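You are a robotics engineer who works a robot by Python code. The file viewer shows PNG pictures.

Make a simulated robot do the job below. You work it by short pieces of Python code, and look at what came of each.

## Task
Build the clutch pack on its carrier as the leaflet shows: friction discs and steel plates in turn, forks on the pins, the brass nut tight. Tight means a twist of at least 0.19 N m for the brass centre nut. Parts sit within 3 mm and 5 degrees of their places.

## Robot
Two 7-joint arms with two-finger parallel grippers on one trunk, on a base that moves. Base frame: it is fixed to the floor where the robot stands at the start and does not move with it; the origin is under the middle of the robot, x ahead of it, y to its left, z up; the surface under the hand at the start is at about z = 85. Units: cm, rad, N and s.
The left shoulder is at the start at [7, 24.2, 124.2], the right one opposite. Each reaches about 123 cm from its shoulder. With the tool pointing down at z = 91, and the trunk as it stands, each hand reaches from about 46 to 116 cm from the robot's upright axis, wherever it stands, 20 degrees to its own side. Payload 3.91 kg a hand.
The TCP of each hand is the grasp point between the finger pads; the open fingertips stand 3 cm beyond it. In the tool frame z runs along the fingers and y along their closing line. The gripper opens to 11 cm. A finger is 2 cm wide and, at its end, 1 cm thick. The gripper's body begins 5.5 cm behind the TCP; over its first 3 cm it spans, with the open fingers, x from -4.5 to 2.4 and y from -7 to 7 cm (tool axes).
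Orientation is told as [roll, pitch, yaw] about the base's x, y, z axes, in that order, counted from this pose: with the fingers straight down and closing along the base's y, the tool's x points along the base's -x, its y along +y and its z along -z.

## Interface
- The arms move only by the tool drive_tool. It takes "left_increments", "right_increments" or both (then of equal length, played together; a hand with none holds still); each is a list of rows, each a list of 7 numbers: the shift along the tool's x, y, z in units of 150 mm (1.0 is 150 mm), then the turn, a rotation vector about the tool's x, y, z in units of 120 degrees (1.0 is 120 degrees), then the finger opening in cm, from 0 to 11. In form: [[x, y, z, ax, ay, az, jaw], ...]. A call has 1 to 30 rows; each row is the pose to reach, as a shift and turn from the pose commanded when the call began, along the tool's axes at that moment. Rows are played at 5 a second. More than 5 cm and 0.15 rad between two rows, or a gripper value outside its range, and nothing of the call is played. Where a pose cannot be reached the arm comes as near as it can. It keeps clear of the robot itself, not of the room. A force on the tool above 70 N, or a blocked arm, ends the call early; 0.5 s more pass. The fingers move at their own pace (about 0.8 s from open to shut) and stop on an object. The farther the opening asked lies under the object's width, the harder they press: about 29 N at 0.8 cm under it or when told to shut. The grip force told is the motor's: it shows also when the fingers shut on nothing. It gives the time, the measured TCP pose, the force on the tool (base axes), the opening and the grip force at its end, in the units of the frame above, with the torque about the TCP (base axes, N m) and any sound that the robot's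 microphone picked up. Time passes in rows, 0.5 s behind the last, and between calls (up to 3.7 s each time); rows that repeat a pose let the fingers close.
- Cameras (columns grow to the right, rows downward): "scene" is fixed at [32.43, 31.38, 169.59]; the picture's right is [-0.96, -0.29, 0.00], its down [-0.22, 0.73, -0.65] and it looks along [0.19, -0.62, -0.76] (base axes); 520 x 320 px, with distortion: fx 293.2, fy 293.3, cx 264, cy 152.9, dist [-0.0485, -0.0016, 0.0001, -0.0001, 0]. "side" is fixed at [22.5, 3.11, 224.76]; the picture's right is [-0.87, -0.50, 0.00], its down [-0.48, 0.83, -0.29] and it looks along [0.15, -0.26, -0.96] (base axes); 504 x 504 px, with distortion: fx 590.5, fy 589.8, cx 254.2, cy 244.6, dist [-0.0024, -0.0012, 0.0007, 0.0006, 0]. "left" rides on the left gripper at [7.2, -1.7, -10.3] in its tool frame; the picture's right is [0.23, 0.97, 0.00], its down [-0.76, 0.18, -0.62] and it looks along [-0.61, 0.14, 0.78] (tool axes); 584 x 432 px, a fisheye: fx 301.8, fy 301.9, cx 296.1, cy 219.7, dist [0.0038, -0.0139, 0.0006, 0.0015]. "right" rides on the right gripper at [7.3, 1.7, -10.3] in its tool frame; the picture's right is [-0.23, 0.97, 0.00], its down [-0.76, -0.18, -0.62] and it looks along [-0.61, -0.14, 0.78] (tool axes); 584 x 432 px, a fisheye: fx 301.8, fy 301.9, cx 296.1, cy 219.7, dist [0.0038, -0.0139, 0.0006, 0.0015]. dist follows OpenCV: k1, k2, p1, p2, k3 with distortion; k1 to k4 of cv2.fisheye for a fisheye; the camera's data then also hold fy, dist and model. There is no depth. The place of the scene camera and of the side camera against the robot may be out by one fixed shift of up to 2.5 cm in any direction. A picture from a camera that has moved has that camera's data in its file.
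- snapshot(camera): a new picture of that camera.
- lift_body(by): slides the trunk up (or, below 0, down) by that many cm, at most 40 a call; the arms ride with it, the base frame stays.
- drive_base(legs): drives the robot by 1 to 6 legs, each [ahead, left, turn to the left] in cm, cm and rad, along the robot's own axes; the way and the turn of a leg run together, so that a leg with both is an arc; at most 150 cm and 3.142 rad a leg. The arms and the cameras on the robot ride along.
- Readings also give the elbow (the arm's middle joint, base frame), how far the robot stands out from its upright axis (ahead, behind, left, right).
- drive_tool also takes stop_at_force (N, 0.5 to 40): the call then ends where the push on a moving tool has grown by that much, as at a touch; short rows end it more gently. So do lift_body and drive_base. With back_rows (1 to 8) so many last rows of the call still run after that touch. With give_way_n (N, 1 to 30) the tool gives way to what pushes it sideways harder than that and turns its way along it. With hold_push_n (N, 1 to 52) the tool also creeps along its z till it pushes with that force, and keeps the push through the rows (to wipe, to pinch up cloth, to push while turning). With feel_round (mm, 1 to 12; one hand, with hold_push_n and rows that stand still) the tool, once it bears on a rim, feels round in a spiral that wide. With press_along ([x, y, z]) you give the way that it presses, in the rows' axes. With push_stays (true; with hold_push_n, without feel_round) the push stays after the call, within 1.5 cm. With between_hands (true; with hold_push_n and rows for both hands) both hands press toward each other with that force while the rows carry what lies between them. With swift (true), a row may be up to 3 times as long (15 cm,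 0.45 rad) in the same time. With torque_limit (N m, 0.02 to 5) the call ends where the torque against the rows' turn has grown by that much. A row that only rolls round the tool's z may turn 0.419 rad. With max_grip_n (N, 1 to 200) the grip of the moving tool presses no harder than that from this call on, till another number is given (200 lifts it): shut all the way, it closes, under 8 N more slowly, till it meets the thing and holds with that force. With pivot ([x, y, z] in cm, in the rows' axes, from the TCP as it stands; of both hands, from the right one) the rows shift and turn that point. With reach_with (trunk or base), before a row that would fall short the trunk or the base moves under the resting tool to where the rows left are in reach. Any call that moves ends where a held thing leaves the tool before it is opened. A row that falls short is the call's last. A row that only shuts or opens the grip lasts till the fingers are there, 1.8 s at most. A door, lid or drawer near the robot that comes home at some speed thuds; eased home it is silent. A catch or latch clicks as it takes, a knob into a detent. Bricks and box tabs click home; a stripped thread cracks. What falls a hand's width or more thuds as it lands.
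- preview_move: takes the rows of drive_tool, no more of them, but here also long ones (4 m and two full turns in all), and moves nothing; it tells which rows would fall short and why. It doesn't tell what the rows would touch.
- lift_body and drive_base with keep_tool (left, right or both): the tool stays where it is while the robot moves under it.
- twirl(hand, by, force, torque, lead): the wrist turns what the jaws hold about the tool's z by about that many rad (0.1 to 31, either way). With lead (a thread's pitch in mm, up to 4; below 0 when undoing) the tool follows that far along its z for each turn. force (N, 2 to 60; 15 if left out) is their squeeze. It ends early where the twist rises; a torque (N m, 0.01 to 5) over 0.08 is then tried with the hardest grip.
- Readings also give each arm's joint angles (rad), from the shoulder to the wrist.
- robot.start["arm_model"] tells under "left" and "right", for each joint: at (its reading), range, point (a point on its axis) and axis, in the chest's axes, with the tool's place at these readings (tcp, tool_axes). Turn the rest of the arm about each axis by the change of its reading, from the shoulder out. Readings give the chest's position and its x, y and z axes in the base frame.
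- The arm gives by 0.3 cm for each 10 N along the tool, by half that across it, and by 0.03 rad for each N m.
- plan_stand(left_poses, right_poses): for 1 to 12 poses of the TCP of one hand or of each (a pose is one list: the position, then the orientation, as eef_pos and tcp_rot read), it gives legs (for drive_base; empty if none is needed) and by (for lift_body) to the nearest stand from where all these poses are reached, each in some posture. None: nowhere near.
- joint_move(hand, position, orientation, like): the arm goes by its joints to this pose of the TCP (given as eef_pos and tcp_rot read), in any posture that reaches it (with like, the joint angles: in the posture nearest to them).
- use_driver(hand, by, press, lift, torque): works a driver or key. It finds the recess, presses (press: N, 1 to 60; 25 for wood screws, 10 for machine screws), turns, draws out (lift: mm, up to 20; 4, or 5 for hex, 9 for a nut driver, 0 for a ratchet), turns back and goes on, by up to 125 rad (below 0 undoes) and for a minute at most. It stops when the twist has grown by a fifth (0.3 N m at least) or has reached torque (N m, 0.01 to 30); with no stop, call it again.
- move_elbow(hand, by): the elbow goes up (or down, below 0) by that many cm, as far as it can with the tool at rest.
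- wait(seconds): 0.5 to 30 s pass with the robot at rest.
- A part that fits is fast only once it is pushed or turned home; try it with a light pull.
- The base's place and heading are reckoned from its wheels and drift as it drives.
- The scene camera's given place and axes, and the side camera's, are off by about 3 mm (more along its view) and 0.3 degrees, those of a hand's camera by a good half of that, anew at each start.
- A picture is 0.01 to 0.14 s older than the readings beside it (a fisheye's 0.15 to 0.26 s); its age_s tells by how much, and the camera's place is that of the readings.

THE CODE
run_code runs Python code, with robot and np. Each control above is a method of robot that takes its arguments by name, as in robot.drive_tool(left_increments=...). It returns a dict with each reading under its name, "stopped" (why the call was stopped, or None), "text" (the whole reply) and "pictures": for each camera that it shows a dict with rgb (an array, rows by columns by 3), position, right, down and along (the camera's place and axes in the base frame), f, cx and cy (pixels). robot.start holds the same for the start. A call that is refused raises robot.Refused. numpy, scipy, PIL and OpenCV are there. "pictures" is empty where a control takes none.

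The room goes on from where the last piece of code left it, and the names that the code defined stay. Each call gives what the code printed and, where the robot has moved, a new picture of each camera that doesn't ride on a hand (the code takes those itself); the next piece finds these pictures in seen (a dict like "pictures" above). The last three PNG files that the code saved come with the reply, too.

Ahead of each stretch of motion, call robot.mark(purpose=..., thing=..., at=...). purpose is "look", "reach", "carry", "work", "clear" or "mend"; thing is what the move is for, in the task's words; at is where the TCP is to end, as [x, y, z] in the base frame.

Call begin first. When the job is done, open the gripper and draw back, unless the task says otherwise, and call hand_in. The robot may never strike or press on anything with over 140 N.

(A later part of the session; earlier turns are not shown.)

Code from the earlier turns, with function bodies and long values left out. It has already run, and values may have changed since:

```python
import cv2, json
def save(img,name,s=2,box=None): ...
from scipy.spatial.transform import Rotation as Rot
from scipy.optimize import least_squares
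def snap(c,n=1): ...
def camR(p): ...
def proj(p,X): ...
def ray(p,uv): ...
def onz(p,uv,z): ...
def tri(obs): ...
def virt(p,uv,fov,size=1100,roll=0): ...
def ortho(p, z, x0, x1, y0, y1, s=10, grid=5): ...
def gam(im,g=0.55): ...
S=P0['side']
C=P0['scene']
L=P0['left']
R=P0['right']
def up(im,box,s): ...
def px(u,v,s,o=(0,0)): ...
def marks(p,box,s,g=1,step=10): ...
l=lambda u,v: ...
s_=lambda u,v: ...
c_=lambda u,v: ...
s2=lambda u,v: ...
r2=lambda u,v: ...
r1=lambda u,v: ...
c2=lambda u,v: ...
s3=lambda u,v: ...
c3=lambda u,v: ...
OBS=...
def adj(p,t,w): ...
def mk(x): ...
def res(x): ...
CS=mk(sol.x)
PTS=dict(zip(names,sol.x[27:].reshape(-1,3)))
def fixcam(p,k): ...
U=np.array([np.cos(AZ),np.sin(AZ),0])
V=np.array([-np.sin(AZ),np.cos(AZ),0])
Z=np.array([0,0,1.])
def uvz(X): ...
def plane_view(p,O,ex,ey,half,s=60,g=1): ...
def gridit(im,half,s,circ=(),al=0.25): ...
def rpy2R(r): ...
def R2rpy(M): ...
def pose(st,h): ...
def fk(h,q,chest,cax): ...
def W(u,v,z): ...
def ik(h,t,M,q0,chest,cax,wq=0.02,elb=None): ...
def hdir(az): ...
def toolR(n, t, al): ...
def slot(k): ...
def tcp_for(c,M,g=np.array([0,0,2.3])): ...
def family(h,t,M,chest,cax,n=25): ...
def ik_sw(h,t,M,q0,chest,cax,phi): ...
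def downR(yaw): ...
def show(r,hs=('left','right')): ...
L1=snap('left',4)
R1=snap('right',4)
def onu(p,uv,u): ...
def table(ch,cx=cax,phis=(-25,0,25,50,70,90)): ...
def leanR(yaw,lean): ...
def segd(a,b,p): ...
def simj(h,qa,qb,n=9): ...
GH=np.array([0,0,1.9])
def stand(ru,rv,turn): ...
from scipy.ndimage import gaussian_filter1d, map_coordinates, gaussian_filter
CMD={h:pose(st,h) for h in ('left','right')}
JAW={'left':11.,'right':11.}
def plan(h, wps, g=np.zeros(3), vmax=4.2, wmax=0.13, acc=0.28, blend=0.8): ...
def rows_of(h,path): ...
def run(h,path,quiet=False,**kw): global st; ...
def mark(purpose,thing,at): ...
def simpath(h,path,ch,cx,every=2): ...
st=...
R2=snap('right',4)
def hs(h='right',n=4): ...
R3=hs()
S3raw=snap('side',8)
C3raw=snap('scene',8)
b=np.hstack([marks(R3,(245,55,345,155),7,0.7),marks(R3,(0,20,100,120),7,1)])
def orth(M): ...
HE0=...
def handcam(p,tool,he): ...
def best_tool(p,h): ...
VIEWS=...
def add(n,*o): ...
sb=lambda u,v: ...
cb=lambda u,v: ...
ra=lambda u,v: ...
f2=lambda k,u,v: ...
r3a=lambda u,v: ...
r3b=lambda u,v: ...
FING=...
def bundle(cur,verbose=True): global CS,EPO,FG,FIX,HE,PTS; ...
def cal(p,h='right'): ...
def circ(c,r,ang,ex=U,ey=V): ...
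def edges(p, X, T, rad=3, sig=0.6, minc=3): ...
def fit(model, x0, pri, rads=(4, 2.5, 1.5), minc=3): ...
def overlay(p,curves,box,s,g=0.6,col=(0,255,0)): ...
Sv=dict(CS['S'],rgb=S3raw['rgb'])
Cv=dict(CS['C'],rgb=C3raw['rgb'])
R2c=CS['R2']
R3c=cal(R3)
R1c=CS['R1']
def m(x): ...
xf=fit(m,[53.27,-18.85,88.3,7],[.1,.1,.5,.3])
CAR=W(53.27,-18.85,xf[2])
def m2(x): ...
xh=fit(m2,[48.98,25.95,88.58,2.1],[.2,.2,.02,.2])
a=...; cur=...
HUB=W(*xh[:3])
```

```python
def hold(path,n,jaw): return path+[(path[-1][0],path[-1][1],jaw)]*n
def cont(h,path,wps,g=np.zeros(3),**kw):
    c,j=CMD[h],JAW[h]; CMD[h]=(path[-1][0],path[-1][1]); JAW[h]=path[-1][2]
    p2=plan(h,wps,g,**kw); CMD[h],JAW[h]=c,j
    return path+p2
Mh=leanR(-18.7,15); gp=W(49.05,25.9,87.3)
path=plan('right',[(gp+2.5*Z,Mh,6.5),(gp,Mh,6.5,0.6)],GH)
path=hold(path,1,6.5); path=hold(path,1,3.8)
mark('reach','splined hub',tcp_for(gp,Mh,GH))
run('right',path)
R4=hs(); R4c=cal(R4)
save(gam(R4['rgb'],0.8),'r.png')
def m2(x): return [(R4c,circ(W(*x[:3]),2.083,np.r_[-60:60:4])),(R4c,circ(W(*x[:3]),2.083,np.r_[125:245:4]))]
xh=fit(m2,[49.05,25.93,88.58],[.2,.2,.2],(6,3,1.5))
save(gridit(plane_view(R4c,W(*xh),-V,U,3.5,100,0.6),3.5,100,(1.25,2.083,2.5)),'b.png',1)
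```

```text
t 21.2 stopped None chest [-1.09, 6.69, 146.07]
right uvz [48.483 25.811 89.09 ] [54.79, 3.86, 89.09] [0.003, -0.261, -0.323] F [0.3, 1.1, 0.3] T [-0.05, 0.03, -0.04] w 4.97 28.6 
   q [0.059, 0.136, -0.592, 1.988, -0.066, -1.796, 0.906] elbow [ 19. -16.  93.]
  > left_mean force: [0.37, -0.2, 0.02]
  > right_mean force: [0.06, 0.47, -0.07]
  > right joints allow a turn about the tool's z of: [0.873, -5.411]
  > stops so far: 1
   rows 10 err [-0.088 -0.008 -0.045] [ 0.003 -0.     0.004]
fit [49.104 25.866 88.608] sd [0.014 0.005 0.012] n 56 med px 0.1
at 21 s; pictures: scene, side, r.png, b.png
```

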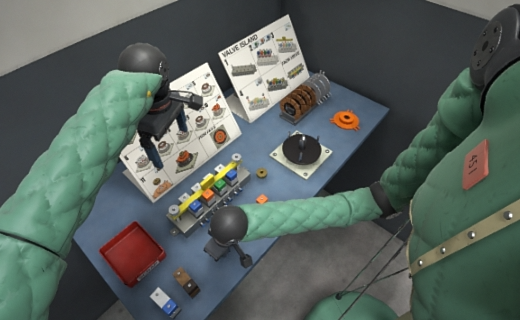

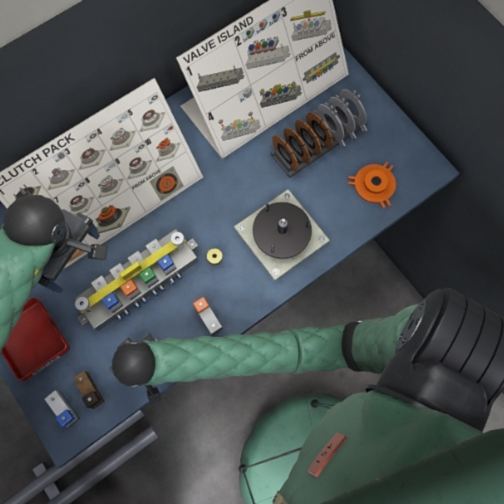

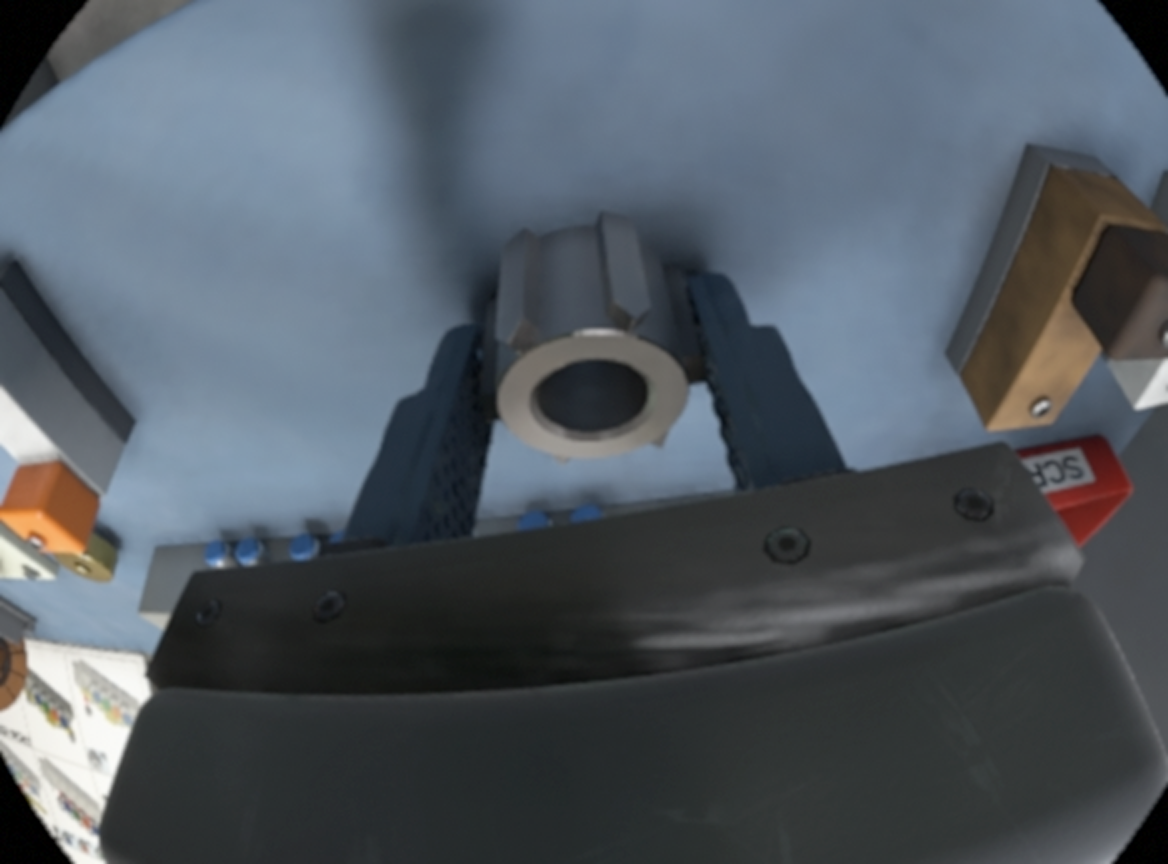

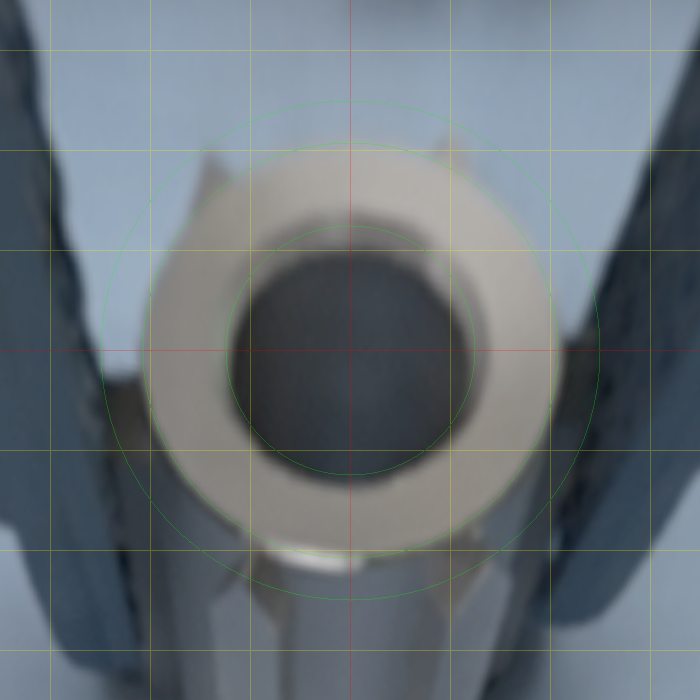

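```python
t,M=R4c['tool']; HUBG=M.T@(W(*xh)-t); HUBN=M.T@Z; print(HUBG,HUBN)
mark('carry','splined hub',tcp_for(CAR+3.6*Z,leanR(-54,15),HUBG))
run('right',plan('right',[(gp+8.5*Z,Mh,3.8)],GH))
def legs_for(p0,h0,ws):
    out=[]
    for p1,h1 in ws:
        d=h1-h0; c=Rot.from_rotvec([0,0,-(h0+d/2)]).apply(np.r_[np.array(p1)-p0,0])[:2]*((d/2)/np.sin(d/2))
        out.append([float(c[0]),float(c[1]),float(d)]); p0,h0=np.array(p1),h1
    return out
p0=np.array(st['robot x, y, heading'][:2]); p1=W(-18,15,0)[:2]
legs=legs_for(p0,st['robot x, y, heading'][2],[(p0+0.3*(p1-p0),np.radians(-16)),(p1,np.radians(-26))]); print(legs)
if not st['stopped']:
    st=robot.drive_base(legs=legs); show(st); print(st['robot x, y, heading'])
    CMD={h:pose(st,h) for h in ('left','right')}
R5=hs();L5=hs('left')
save(gam(R5['rgb'],0.8),'r.png');save(gam(L5['rgb'],0.8),'l.png')
```

```text
[-0.462 -0.023  0.641] [-0.258  0.002 -0.966]
t 22.8 stopped None chest [-1.04, 6.69, 146.05]
right uvz [48.419 25.881 97.61 ] [54.76, 3.95, 97.61] [0.001, -0.261, -0.324] F [-0.2, 0.4, -3.1] T [0.0, 0.01, 0.01] w 4.97 28.8 
   q [0.119, 0.11, -0.583, 2.103, -0.054, -1.974, 0.885] elbow [ 22. -14.  93.]
  > right joints allow a turn about the tool's z of: [0.873, -5.236]
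  > stops so far: 1
   rows 6 err [-0.118  0.082 -0.025] [0.001 0.    0.003]
[[-2.9941838040736823, 4.0132343414663385, -0.28025268031909273], [-8.899768777650971, 7.533026875685031, -0.17453292519943298]]
t 25.6 stopped None chest [-9.31, 21.17, 146.06]
left uvz [ 51.497   1.659 120.06 ] [47.72, -19.43, 120.06] [0.001, 0.001, -0.447] F [0.5, -0.1, 0.3] T [-0.01, 0.03, 0.0] w 11.01 0.0 
   q [1.414, 0.311, -1.51, 1.758, -1.723, 1.611, -1.703] elbow [ 42.  51. 138.]
right uvz [38.553 11.089 97.76 ] [39.73, -5.55, 97.76] [0.001, -0.262, -0.772] F [1.0, -0.7, -3.1] T [0.02, 0.01, 0.03] w 4.97 29.4 
   q [0.119, 0.11, -0.583, 2.101, -0.054, -1.972, 0.885] elbow [ -3. -13.  93.]
  > stops so far: 1
[-10.57, 21.59, -0.445]
at 26 s; pictures: scene, side, r.png, l.png
```

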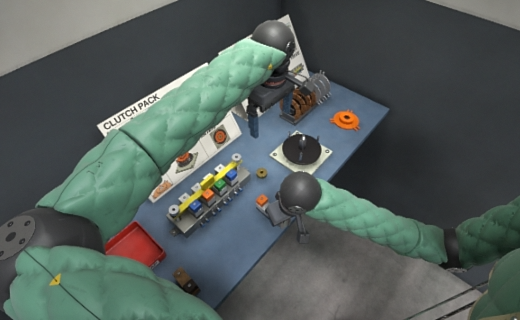

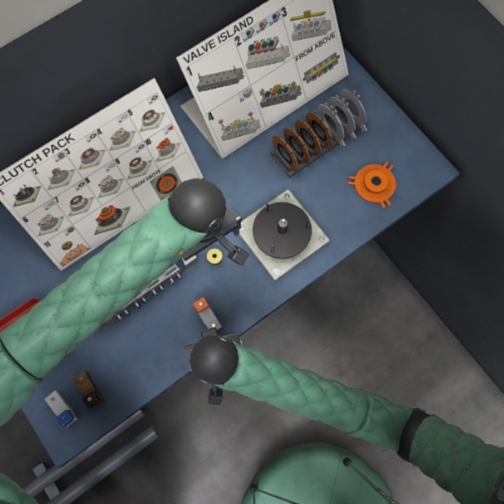

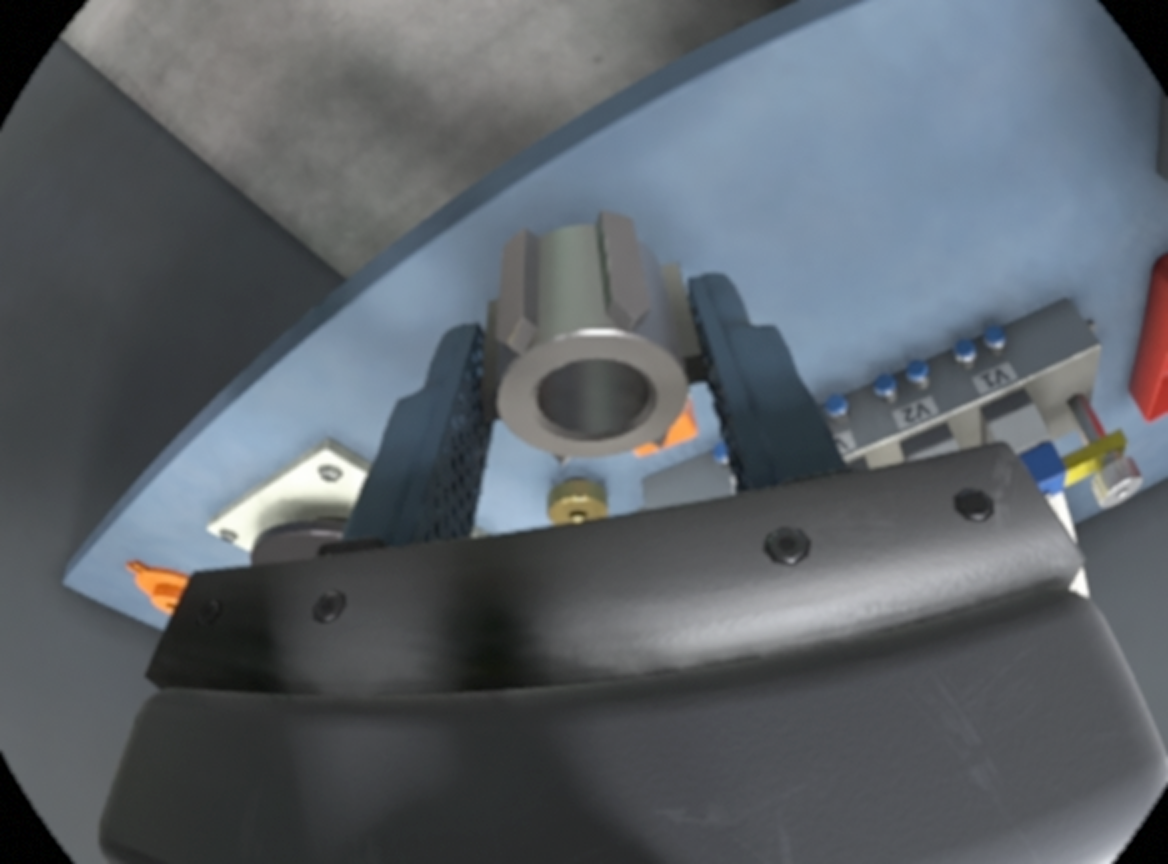

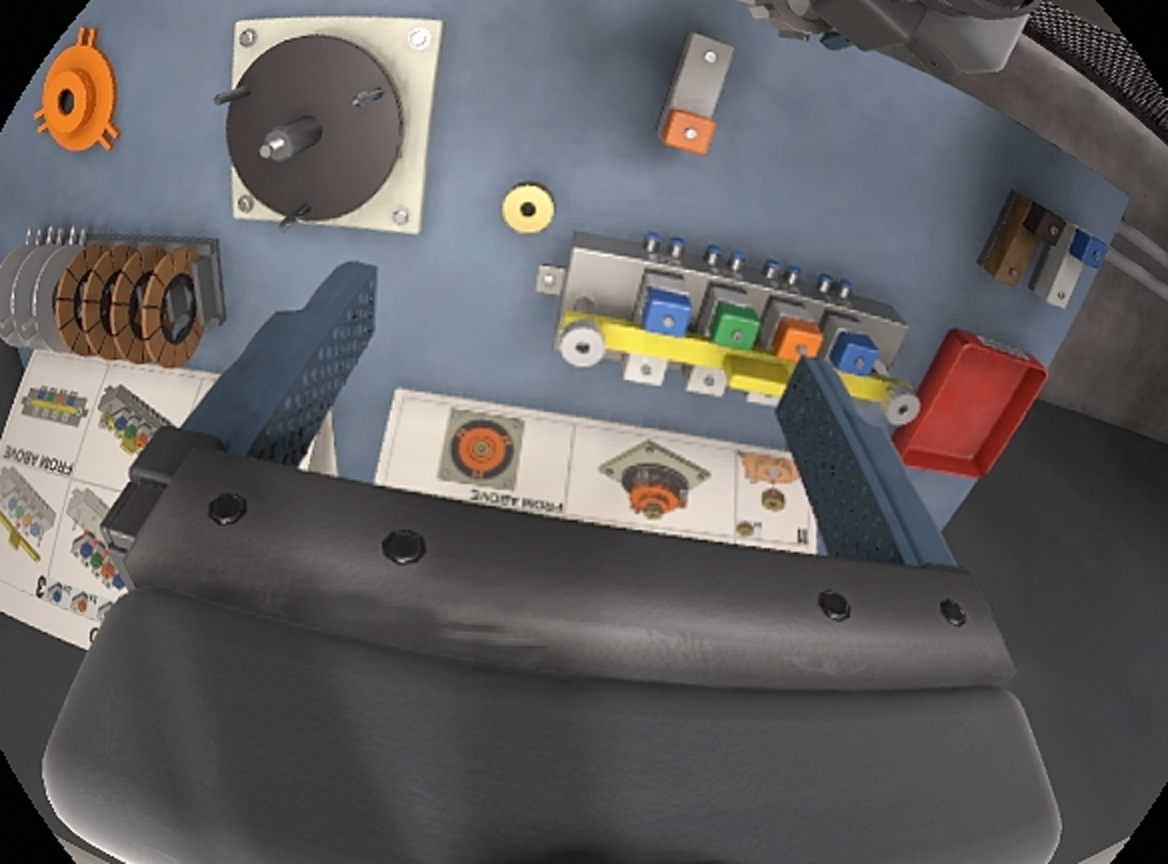

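```python
VIEWS['L5']=(L5,'left',2); VIEWS['R5']=(R5,'right',2)
for n,uv in dict(bolt=(244,204),bolt2=(400,217),bolt3=(247,37),bolt4=(418,37),corner=(233,218),corner2=(420,234),corner3=(235,21),stud=(265,152),brass=(527,209),o=(690,133),nutA=(902,408),nutB=(583,346),v3=(738,335),v2=(802,349),g1=(1061,294),b1=(1013,272),lc2=(396,389)).items(): add(n,f2('L5',*uv))
for n,uv in dict(bolt4=(329,474),bolt3=(228,537),corner3=(206,529),brass=(577,517),mc=(1102,346),nutA=(1122,484)).items(): add(n,f2('R5',*uv))
bundle(2)
S4raw=snap('side',8)
save(virt(dict(CS['S'],rgb=S4raw['rgb']),(55,178),10,900,roll=-30),'b.png',1)
```

```text
cost 67.13316178626687 he [[ 0.094  0.06  -0.073 -0.001 -0.    -0.002]
 [-0.369  0.001  0.229  0.     0.001 -0.   ]] sd [0.05  0.026 0.087 0.001 0.002 0.001] fing [-0.032  0.08  -0.01 ] epochs [[-0.042  0.205 -0.   ]
 [-0.155  0.225  0.004]] 
views [[-0.018 -0.005 -0.023 -0.     0.     0.   ]
 [ 0.014  0.009  0.019  0.     0.    -0.   ]
 [ 0.026 -0.034 -0.029  0.    -0.    -0.   ]
 [ 0.007  0.021  0.002  0.     0.     0.   ]
 [-0.007 -0.078  0.003 -0.    -0.    -0.   ]
 [-0.029  0.1    0.029 -0.     0.     0.   ]
 [-0.003  0.064  0.075  0.    -0.     0.   ]
 [ 0.008 -0.073 -0.075  0.     0.    -0.   ]] 
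fres [[-0.5, -0.0], [0.5, 0.3], [0.1, -0.1], [-0.9, -0.8], [-0.0, 0.1], [0.2, 0.3], [-0.1, 0.2], [0.5, -0.0]]
hub [48.63 26.36 88.56] [('L', 0.9), ('S', 0.1), ('C', 0.2), ('R3', 0.3)]
nutA [63.73 29.46 95.09] [('L', 0.5), ('S', 0.4), ('C', 0.6), ('L1', 0.1), ('L5', 0.4), ('R5', 1.3)]
nutB [63.88  3.78 95.47] [('S', 0.1), ('C', 0.1), ('L5', 0.3)]
v1 [61.04 24.04 94.64] [('L', 0.2), ('S', 0.0), ('C', 0.1), ('L1', 0.1)]
v2 [61.07 19.04 94.74] [('L', 0.1), ('S', 0.2), ('C', 0.2), ('L1', 0.1), ('L5', 0.1)]
v3 [61.09 14.05 94.83] [('L', 0.1), ('S', 0.2), ('C', 0.1), ('L1', 0.6), ('R3', 0.3), ('L5', 0.1)]
w1 [66.39 24.08 92.47] [('L', 0.2), ('S', 0.2), ('C', 0.2)]
w2 [66.46 19.07 92.43] [('L', 0.1), ('S', 0.2), ('C', 0.2)]
w4 [66.55  9.08 92.51] [('L', 0.4), ('S', 0.3), ('C', 0.2)]
b1 [51.29 39.32 88.56] [('L', 0.2), ('S', 0.2), ('C', 0.1), ('R3', 0.2), ('L1', 0.3), ('L5', 0.2)]
b2 [45.92 39.53 90.83] [('L', 0.4), ('S', 0.0), ('C', 0.2), ('R3', 0.3), ('L1', 0.2)]
g1 [51.22 46.57 88.47] [('L', 0.0), ('S', 0.1), ('C', 0.1), ('R3', 0.2), ('L1', 0.5), ('L5', 0.2)]
g2 [45.84 46.18 90.81] [('L', 0.4), ('S', 0.1), ('C', 0.1), ('R3', 0.0), ('L1', 0.2)]
mc [59.17 30.9  88.94] [('L', 0.8), ('S', 0.5), ('C', 0.3), ('R3', 0.5), ('L1', 0.6), ('R5', 0.6)]
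o [49.13  7.9  90.81] [('S', 0.1), ('C', 0.2), ('R3', 0.1), ('R2', 0.4), ('L5', 0.4)]
brass [57.78 -1.7  87.11] [('S', 0.1), ('C', 0.2), ('R2', 0.4), ('R1', 0.4), ('R3', 0.6), ('L5', 0.2), ('R5', 0.4)]
lc [77.02 30.53 85.24] [('L', 0.2), ('S', 0.2), ('C', 0.1), ('L1', 0.7)]
lt [ 92.36 -11.57 111.3 ] [('S', 0.1), ('C', 0.2)]
p7A [ 69.06 -51.95  97.93] [('R', 0.1), ('S', 0.1), ('C', 0.1)]
p6A [ 69.05 -48.39  97.74] [('R', 0.1), ('S', 0.1)]
p6B [ 67.55 -48.39  97.82] [('R', 0.0), ('S', 0.0)]
p5A [ 69.03 -44.85  97.85] [('R', 0.0), ('S', 0.0)]
p5B [ 67.5  -44.87  97.86] [('R', 0.1), ('S', 0.1)]
bolt [ 60.17 -25.44  86.39] [('R', 0.3), ('S', 0.1), ('C', 0.1), ('R2', 0.5), ('R1', 0.2), ('L5', 0.1)]
corner [ 61.66 -26.87  86.11] [('R', 0.1), ('S', 0.1), ('C', 0.6), ('R2', 0.3), ('R1', 0.3), ('L5', 0.6)]
vl [ 79.1  -60.42  85.14] [('R', 0.3), ('R1', 0.5)]
bolt2 [ 60.03 -11.45  86.37] [('S', 0.4), ('C', 0.4), ('R2', 0.6), ('R1', 0.2), ('L5', 0.4)]
corner2 [61.53 -9.91 85.99] [('S', 0.2), ('C', 0.3), ('R2', 0.2), ('R1', 0.3), ('L5', 0.6)]
bolt3 [ 46.15 -25.55  86.32] [('S', 0.1), ('C', 0.3), ('L5', 0.1), ('R5', 0.2)]
corner3 [ 44.69 -27.06  85.9 ] [('S', 0.1), ('C', 0.3), ('L5', 0.4), ('R5', 0.1)]
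bolt4 [ 46.06 -11.6   86.23] [('S', 0.1), ('C', 0.2), ('L5', 0.5), ('R5', 0.0)]
stud [ 53.17 -18.48  95.52] [('S', 0.3), ('R2', 0.1), ('R1', 0.1), ('L5', 0.3)]
mc2 [59.47  2.12 88.74] [('S', 0.1), ('C', 0.1), ('R3', 0.1)]
lc2 [ 77.06 -11.49  85.38] [('S', 0.3), ('L1', 0.5), ('L', 0.2), ('R2', 0.4), ('R1', 0.6), ('R3', 0.6), ('L5', 0.4)]
at 26 s; pictures: b.png
```

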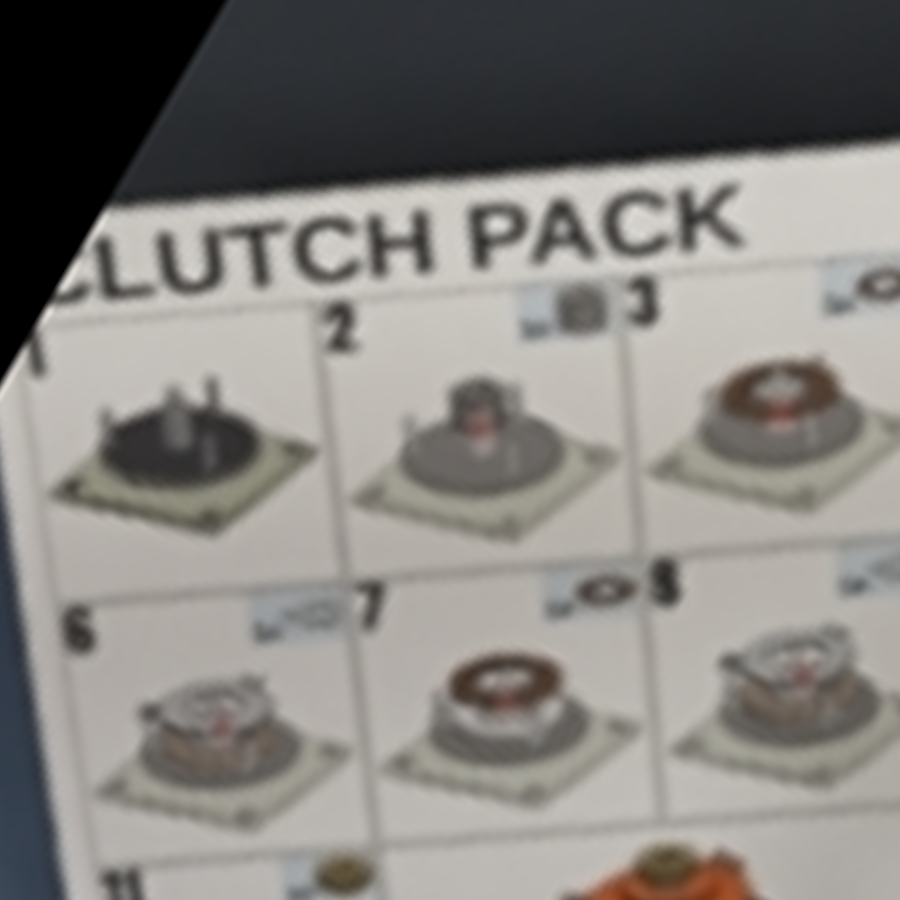

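```python
CAR=W(53.14,-18.49,88.8)
AZD=-23.5; AZ=np.radians(AZD); U[:]=[np.cos(AZ),np.sin(AZ),0]; V[:]=[-np.sin(AZ),np.cos(AZ),0]
print(uvz(CAR))
Mh2=leanR(AZD-30,15)
top=lambda zb: np.array([CAR[0],CAR[1],zb+3.6])
path=plan('right',[(W(43,-11,100.2),leanR(AZD-26,15),3.8),(top(96.6),Mh2,3.8),(top(94.5),Mh2,3.8,0.22)],HUBG,blend=0.6)
for t,M,j in path: print(uvz(t+M@HUBG-3.6*Z-CAR+88.8*Z).round(2))
pv=robot.preview_move(right_increments=rows_of('right',path))['text']; print(pv)
assert 'every row' in pv
mark('carry','splined hub',tcp_for(CAR+3.6*Z,Mh2,HUBG))
run('right',path)
R6=hs();L6=hs('left');R6c=cal(R6);L6c=dict(CS['L5'],rgb=L6['rgb'])
save(gam(R6['rgb'],0.8),'r.png');save(marks(L6,(60,0,260,140),6,0.7),'l.png',1)
```

```text
[ 52.977 -18.953  88.8  ]
[-13.67  28.96  93.73]
[-13.41  27.43  93.94]
[-12.96  24.88  94.29]
[-12.33  21.34  94.77]
[-11.65  17.48  95.3 ]
[-10.97  13.62  95.82]
[-10.09   9.88  96.31]
[-8.15  6.74 96.56]
[-5.23  4.18 96.6 ]
[-2.28  1.82 96.56]
[-0.4   0.32 96.22]
[-0.02  0.02 95.53]
[-0.    0.   94.96]
[-0.    0.   94.61]
[ 0.   0.  94.5]
every row is in reach
t 29.3 stopped None chest [-9.08, 20.68, 145.97]
right uvz [ 52.412 -18.822  98.33 ] [40.56, -38.16, 98.33] [-0.001, -0.261, -0.934] F [-0.1, -0.2, -3.1] T [0.04, -0.01, -0.01] w 4.97 29.0 
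   q [0.229, 0.323, -0.164, 1.913, 0.204, -1.862, 0.702] elbow [  3. -26.  97.]
  > right joints allow a turn about the tool's z of: [1.571, -4.538]
  > stops so far: 1
   rows 15 err [-0.119 -0.16  -0.269] [ 0.     0.001 -0.001]
at 29 s; pictures: scene, side, r.png, l.png
```

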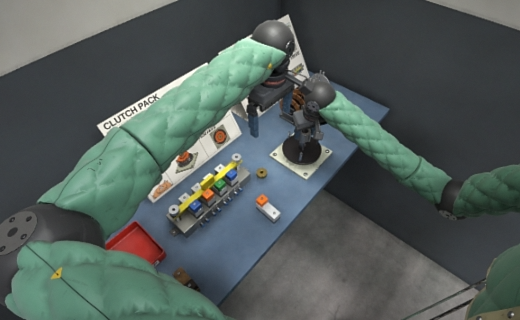

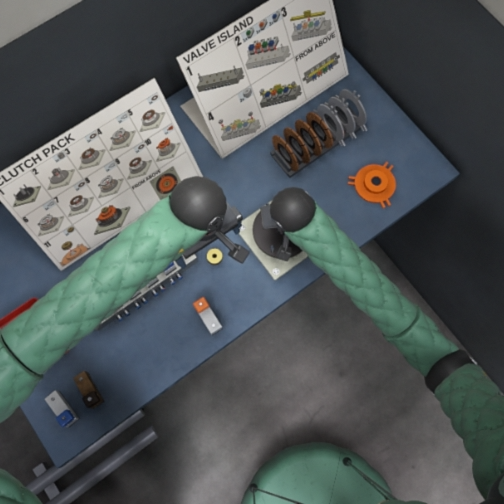

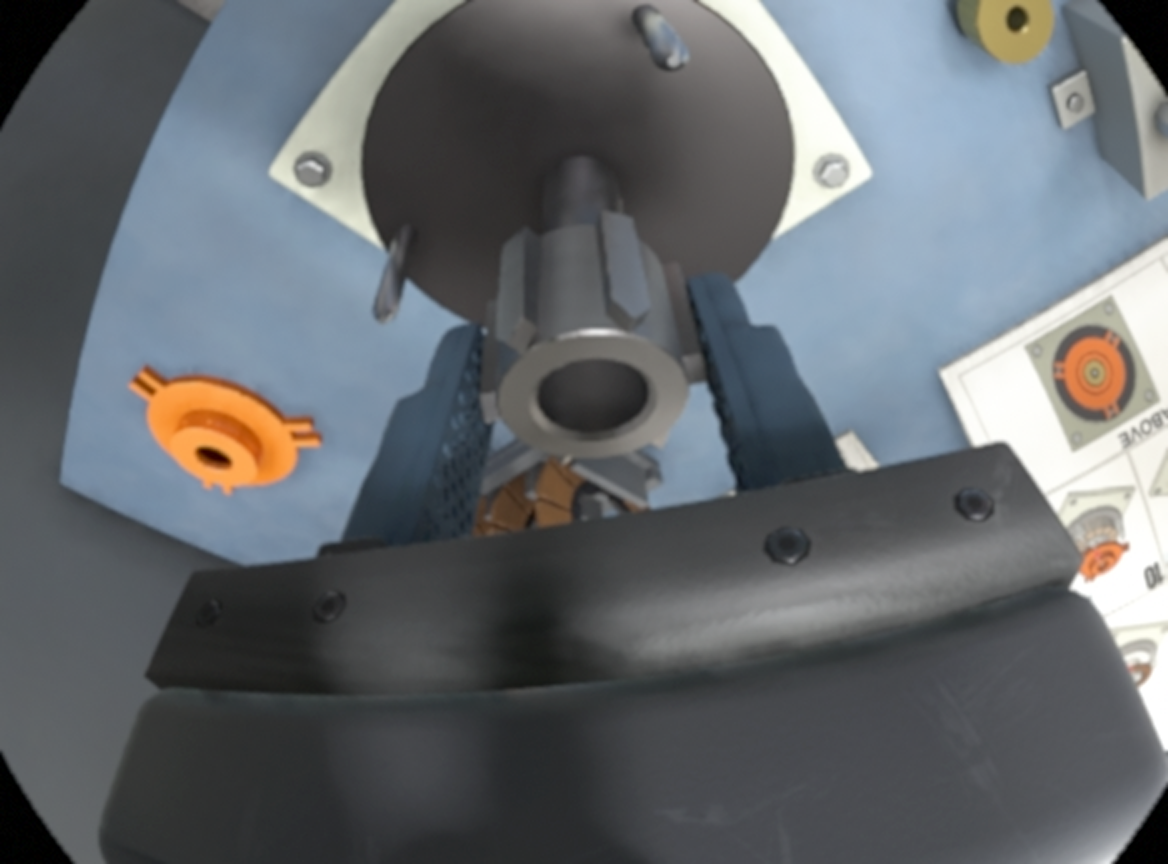

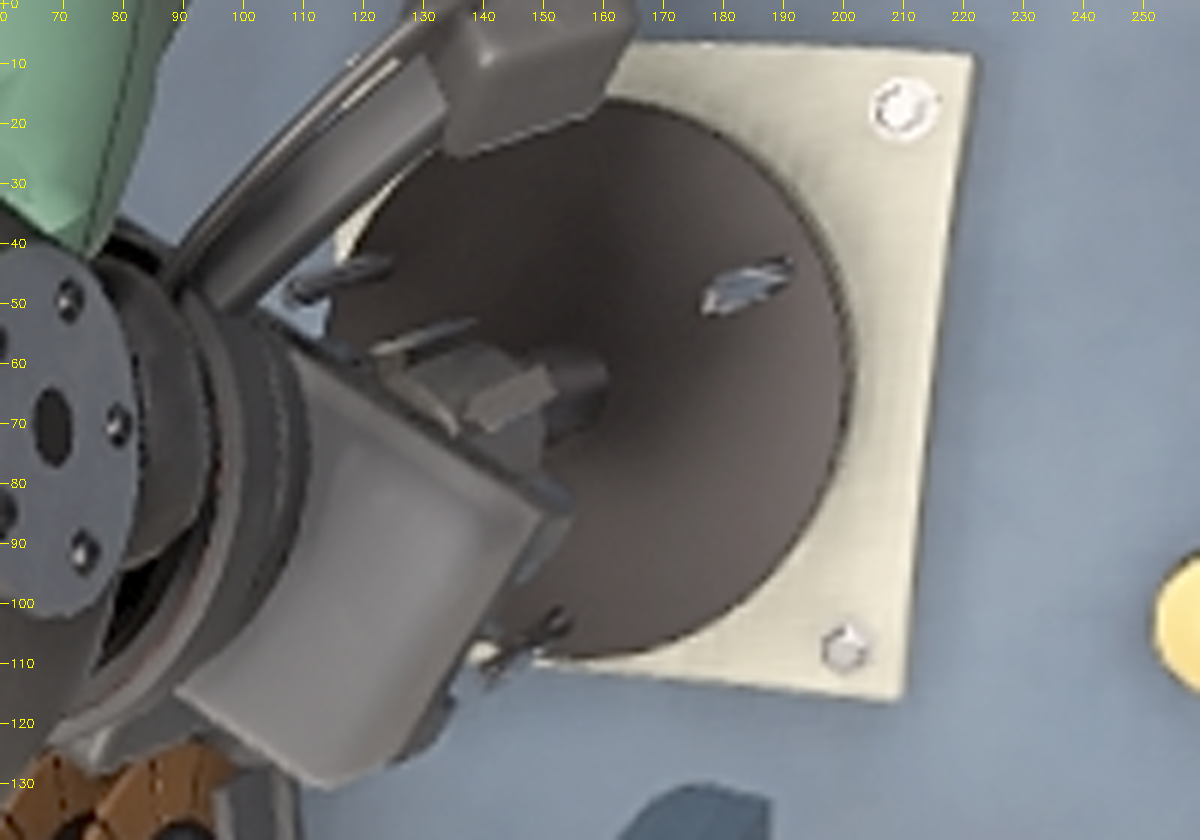

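```python
def line(a,b,n=20): return np.linspace(a,b,n)
def mc(x):
    c=W(*x[:3]); return [(R6c,circ(c,x[3],np.arange(15,135,3))),(R6c,circ(c,x[3],np.arange(160,232,3))),(R6c,circ(c,x[3],np.arange(250,275,3)))]
c0=uvz(CAR)
xf=fit(mc,[c0[0],c0[1],88.8,7.14],[.3,.3,.3,.005])
t,M=R6c['tool']; ht=t+M@HUBG
def m2(x): return [(R6c,circ(W(*x[:3]),2.083,np.r_[-95:25:4])),(R6c,circ(W(*x[:3]),2.083,np.r_[90:210:4]))]
xh=fit(m2,uvz(ht),[.2,.2,.02]); print(uvz(ht),c0)
cur=[X for _,X in mc(xf)]+[X for _,X in m2(xh)]+[circ(W(*xh)-3.6*Z,2.1,np.r_[90:210:6]),circ(W(*xf[:3]),1.15,np.r_[90:210:10])]
for a in (0,120,240): cur+=[circ(circ(W(*xf[:3]),6.1,a)+z*Z,.33,np.arange(0,360,30)) for z in (0,4)]
cur+=[W(*xf[:3])+W(a*8.5,b*8.5,-2.8) for a in (1,-1) for b in (1,-1)]
save(overlay(R6c,cur,(125,0,445,240),4),'a.png',1)
```

```text
fit [ 52.77  -18.953  88.736   7.14 ] sd [0.007 0.006 0.015 0.005] n 60 med px 0.11
fit [ 52.937 -19.243  97.759] sd [0.01  0.01  0.011] n 54 med px 0.19
[ 52.896 -19.204  97.802] [ 52.977 -18.953  88.8  ]
at 29 s; pictures: a.png
```

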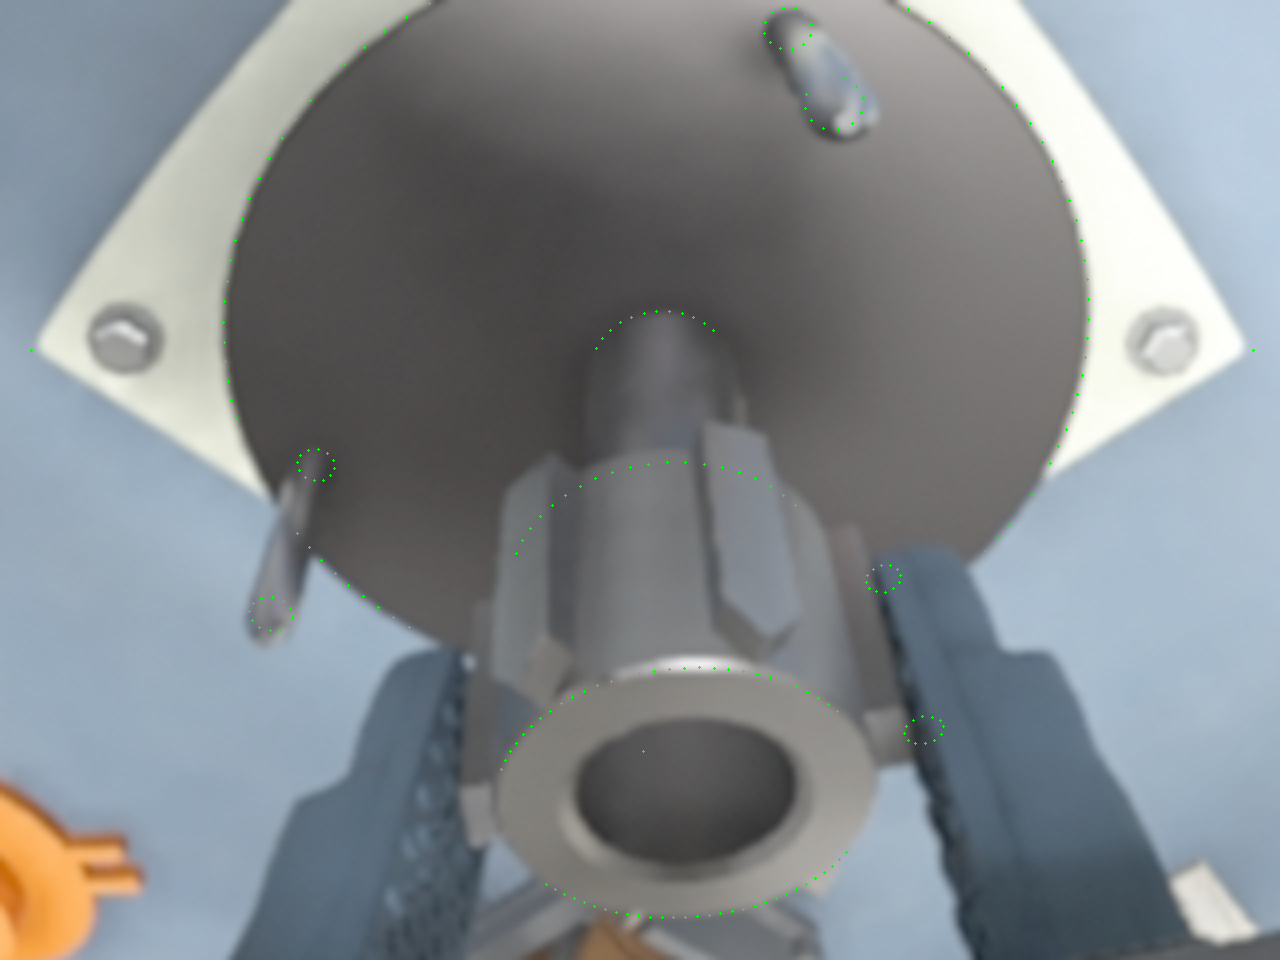

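```python
def rel(h,ds,jaw=None,g=np.zeros(3),M=None):
    t0,M0=CMD[h]; M=M0 if M is None else M
    return [(t0+M0@g+np.asarray(d)-M@g,M,JAW[h] if jaw is None else jaw) for d in ds]
d=W(-0.05,0.2,0)
path=rel('right',[d-z*Z for z in (0.05,0.25,0.55,0.95,1.45,1.95,2.45,2.95,3.45,3.95,4.4,4.8,5.1,5.28,5.38)])
run('right',path,stop_at_force=8)
R7=hs();R7c=cal(R7); save(gam(R7['rgb'],0.7),'r.png')
```

```text
t 32.2 stopped stopped in row 12 (right hand): the force on the tool changed by as much as was asked; the commanded pose now lies on the row's line, as far along as the tool got chest [-9.27, 20.45, 146.07]
right uvz [ 52.477 -18.695  94.42 ] [40.67, -38.07, 94.42] [0.0, -0.263, -0.933] F [0.7, -6.3, -2.9] T [-0.08, 0.01, -0.02] w 4.97 29.2 
   q [0.201, 0.323, -0.18, 1.869, 0.192, -1.785, 0.71] elbow [  1. -26.  96.]
  > right joints allow a turn about the tool's z of: [1.571, -4.538]
  > stops so far: 1
  > stopped in row 12 (right hand): the force on the tool changed by as much as was asked; the commanded pose now lies on the row's line, as far along as the tool got
   rows 15 err [-0.043 -0.274  1.201] [-0.001 -0.001  0.001]
at 32 s; pictures: scene, side, r.png
```

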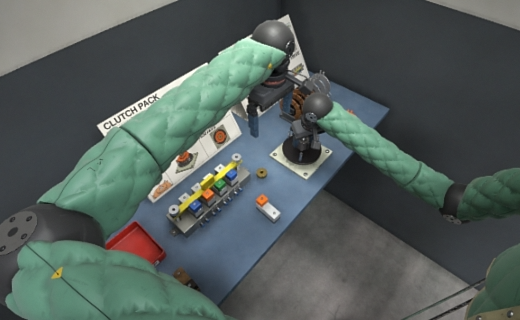

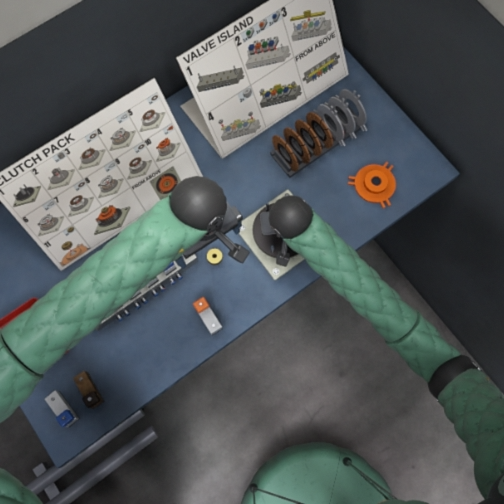

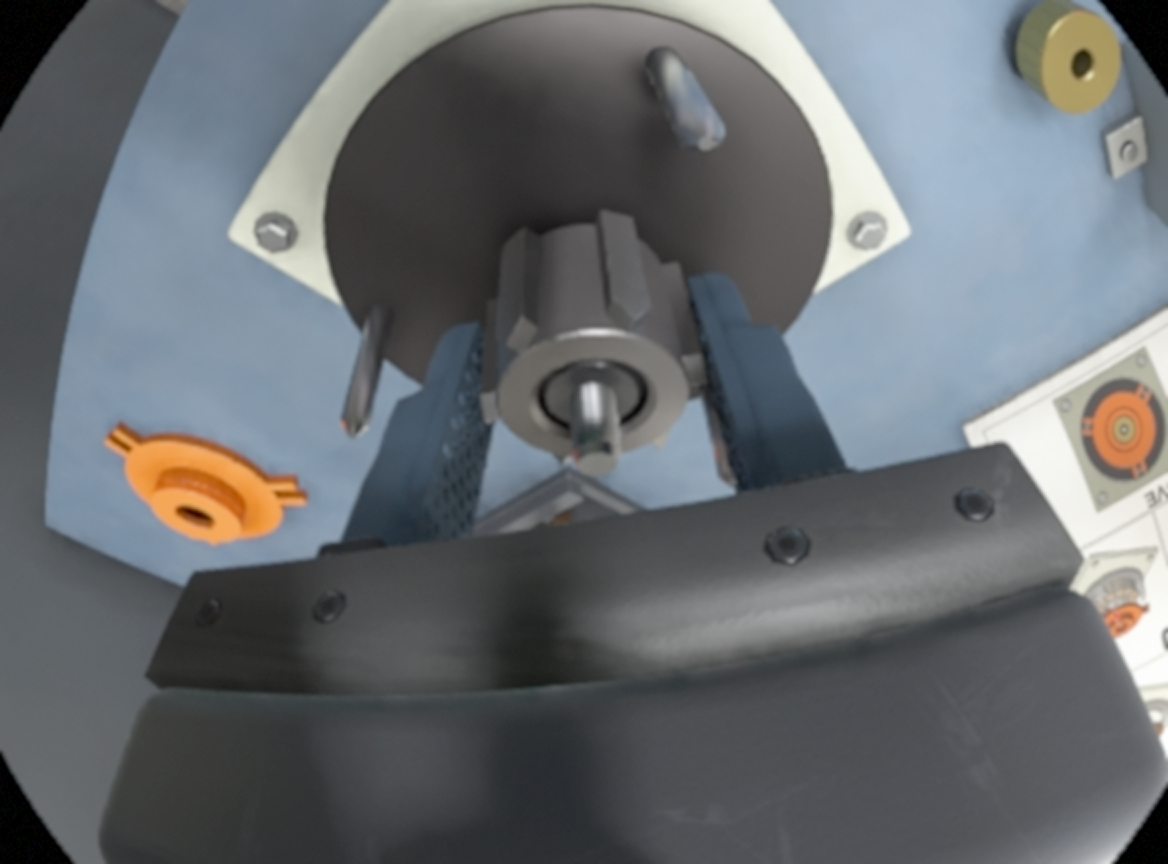

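```python
def run(h,path,quiet=False,**kw):
    global st
    assert len(path)<=30,len(path)
    c0=CMD[h]
    st=robot.drive_tool(**{h+'_increments':rows_of(h,path)},**kw)
    if st['stopped'] and "on the row's line" in st['stopped']:
        t=pose(st,h)[0]; P_=[c0]+list(path); best=None
        for a,b in zip(P_[:-1],P_[1:]):
            dd=b[0]-a[0]; s=np.clip((t-a[0])@dd/(dd@dd+1e-12),0,1); q=a[0]+s*dd
            if best is None or np.linalg.norm(q-t)<best[0]: best=(np.linalg.norm(q-t),q,orth(a[1]*(1-s)+b[1]*s))
        CMD[h]=best[1:]
    elif st['stopped'] or 'hold_push_n' in kw or 'give_way_n' in kw or 'commanded pose is now' in st['text']: CMD[h]=pose(st,h)
    else: CMD[h]=(path[-1][0],path[-1][1])
    JAW[h]=path[-1][2]
    if not quiet:
        show(st,(h,)); t,M=pose(st,h); print('   rows',len(path),'err uvz',uvz(t-path[-1][0]),Rot.from_matrix(M@path[-1][1].T).as_rotvec())
    return st
CMD['right']=(np.array([path[-1][0][0],path[-1][0][1],94.42]),path[-1][1])
def mc(x):
    c=W(*x[:3]); return [(R7c,circ(c,x[3],np.arange(20,234,3))),(R7c,circ(c,x[3],np.arange(250,262,3)))]
xf=fit(mc,[c0[0],c0[1],88.8,7.14],[.3,.3,.3,.005])
t,M=R7c['tool']; print(uvz(t+M@HUBG))
run('right',rel('right',[np.array([0,-0.14,-z]) for z in (0.2,0.6,1.0,1.25,1.4)]),stop_at_force=8)
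```

```text
fit [ 52.958 -18.984  88.814   7.14 ] sd [0.006 0.005 0.012 0.005] n 72 med px 0.09
[ 53.026 -19.02   93.888]
t 33.5 stopped None chest [-9.26, 20.54, 146.0]
right uvz [ 52.563 -18.691  93.13 ] [40.75, -38.1, 93.13] [0.0, -0.261, -0.933] F [0.1, -3.5, -1.4] T [0.01, 0.05, 0.0] w 4.97 28.8 
   q [0.194, 0.319, -0.182, 1.85, 0.188, -1.763, 0.709] elbow [  1. -26.  96.]
  > right joints allow a turn about the tool's z of: [1.571, -4.538]
  > stops so far: 1
   rows 5 err uvz [ 0.099 -0.136  0.11 ] [0.001 0.    0.001]
at 33 s; pictures: scene, side
```

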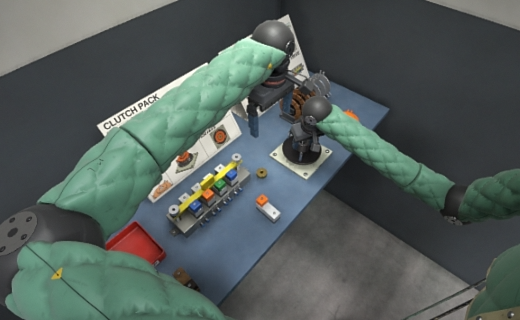

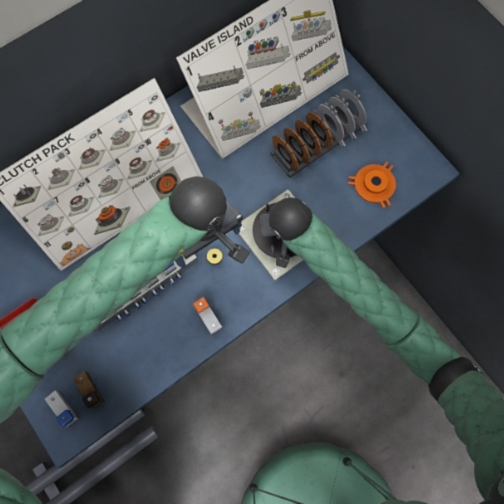

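```python
L5c=CS['L5'];Rc=CS['R'];R1c=CS['R1'];R2c=CS['R2']
print([uvz(PTS[n]) for n in ('p5A','p5B','p6A','p6B','p7A')])
def md(x):
    u,v1,z,r,th_,pitch,ri=x; o=[]
    c=lambda k,s: W(u,v1-pitch*(k-1)+s*th_/2,z)
    ci=lambda k,s,r,a,b,st_=4: circ(c(k,s),r,np.arange(a,b,st_),U,Z)
    o+=[(L5c,ci(1,1,r,-25,25)),(L5c,ci(1,1,ri,-30,200,8)),(L5c,ci(1,1,r,70,170))]
    for k in (1,2,3,4): o.append((L5c,ci(k,-1,r,70,170)))
    o+=[(Rc,ci(4,-1,r,-20,5)),(Rc,ci(4,-1,r,45,135)),(Rc,ci(4,1,r,45,135)),(Rc,ci(4,-1,ri,0,180,6))]
    for k in (1,2,3): o+=[(Rc,ci(k,1,r,45,135)),(Rc,ci(k,-1,r,55,125)),(Rc,ci(k,-1,ri,55,115,6))]
    return o
xd=fit(md,[67.87,-31.05,91.1,5.12,0.44,3.6,3.05],[.2,.2,.2,.1,.1,.03,.1],(3,2,1.5))
save(np.hstack([overlay(L5c,[X for p,X in md(xd) if p is L5c],(0,105,120,195),6),overlay(Rc,[X for p,X in md(xd) if p is Rc],(370,0,584,180),3)]),'a.png',1)
save(gridit(plane_view(L5c,W(xd[0],xd[1]+.2,xd[2]),U,Z,6,70,0.45),6,70,(2.15,2.6,5.12)),'b.png',1)
```

```text
[array([ 68.638, -45.452,  97.851]), array([ 67.11 , -45.458,  97.856]), array([ 68.627, -48.995,  97.743]), array([ 67.13 , -48.982,  97.821]), array([ 68.608, -52.551,  97.933])]
fit [ 67.871 -31.089  90.988   5.134   0.479   3.577   3.054] sd [0.004 0.006 0.01  0.008 0.004 0.002 0.007] n 377 med px 0.1
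at 33 s; pictures: a.png, b.png
```

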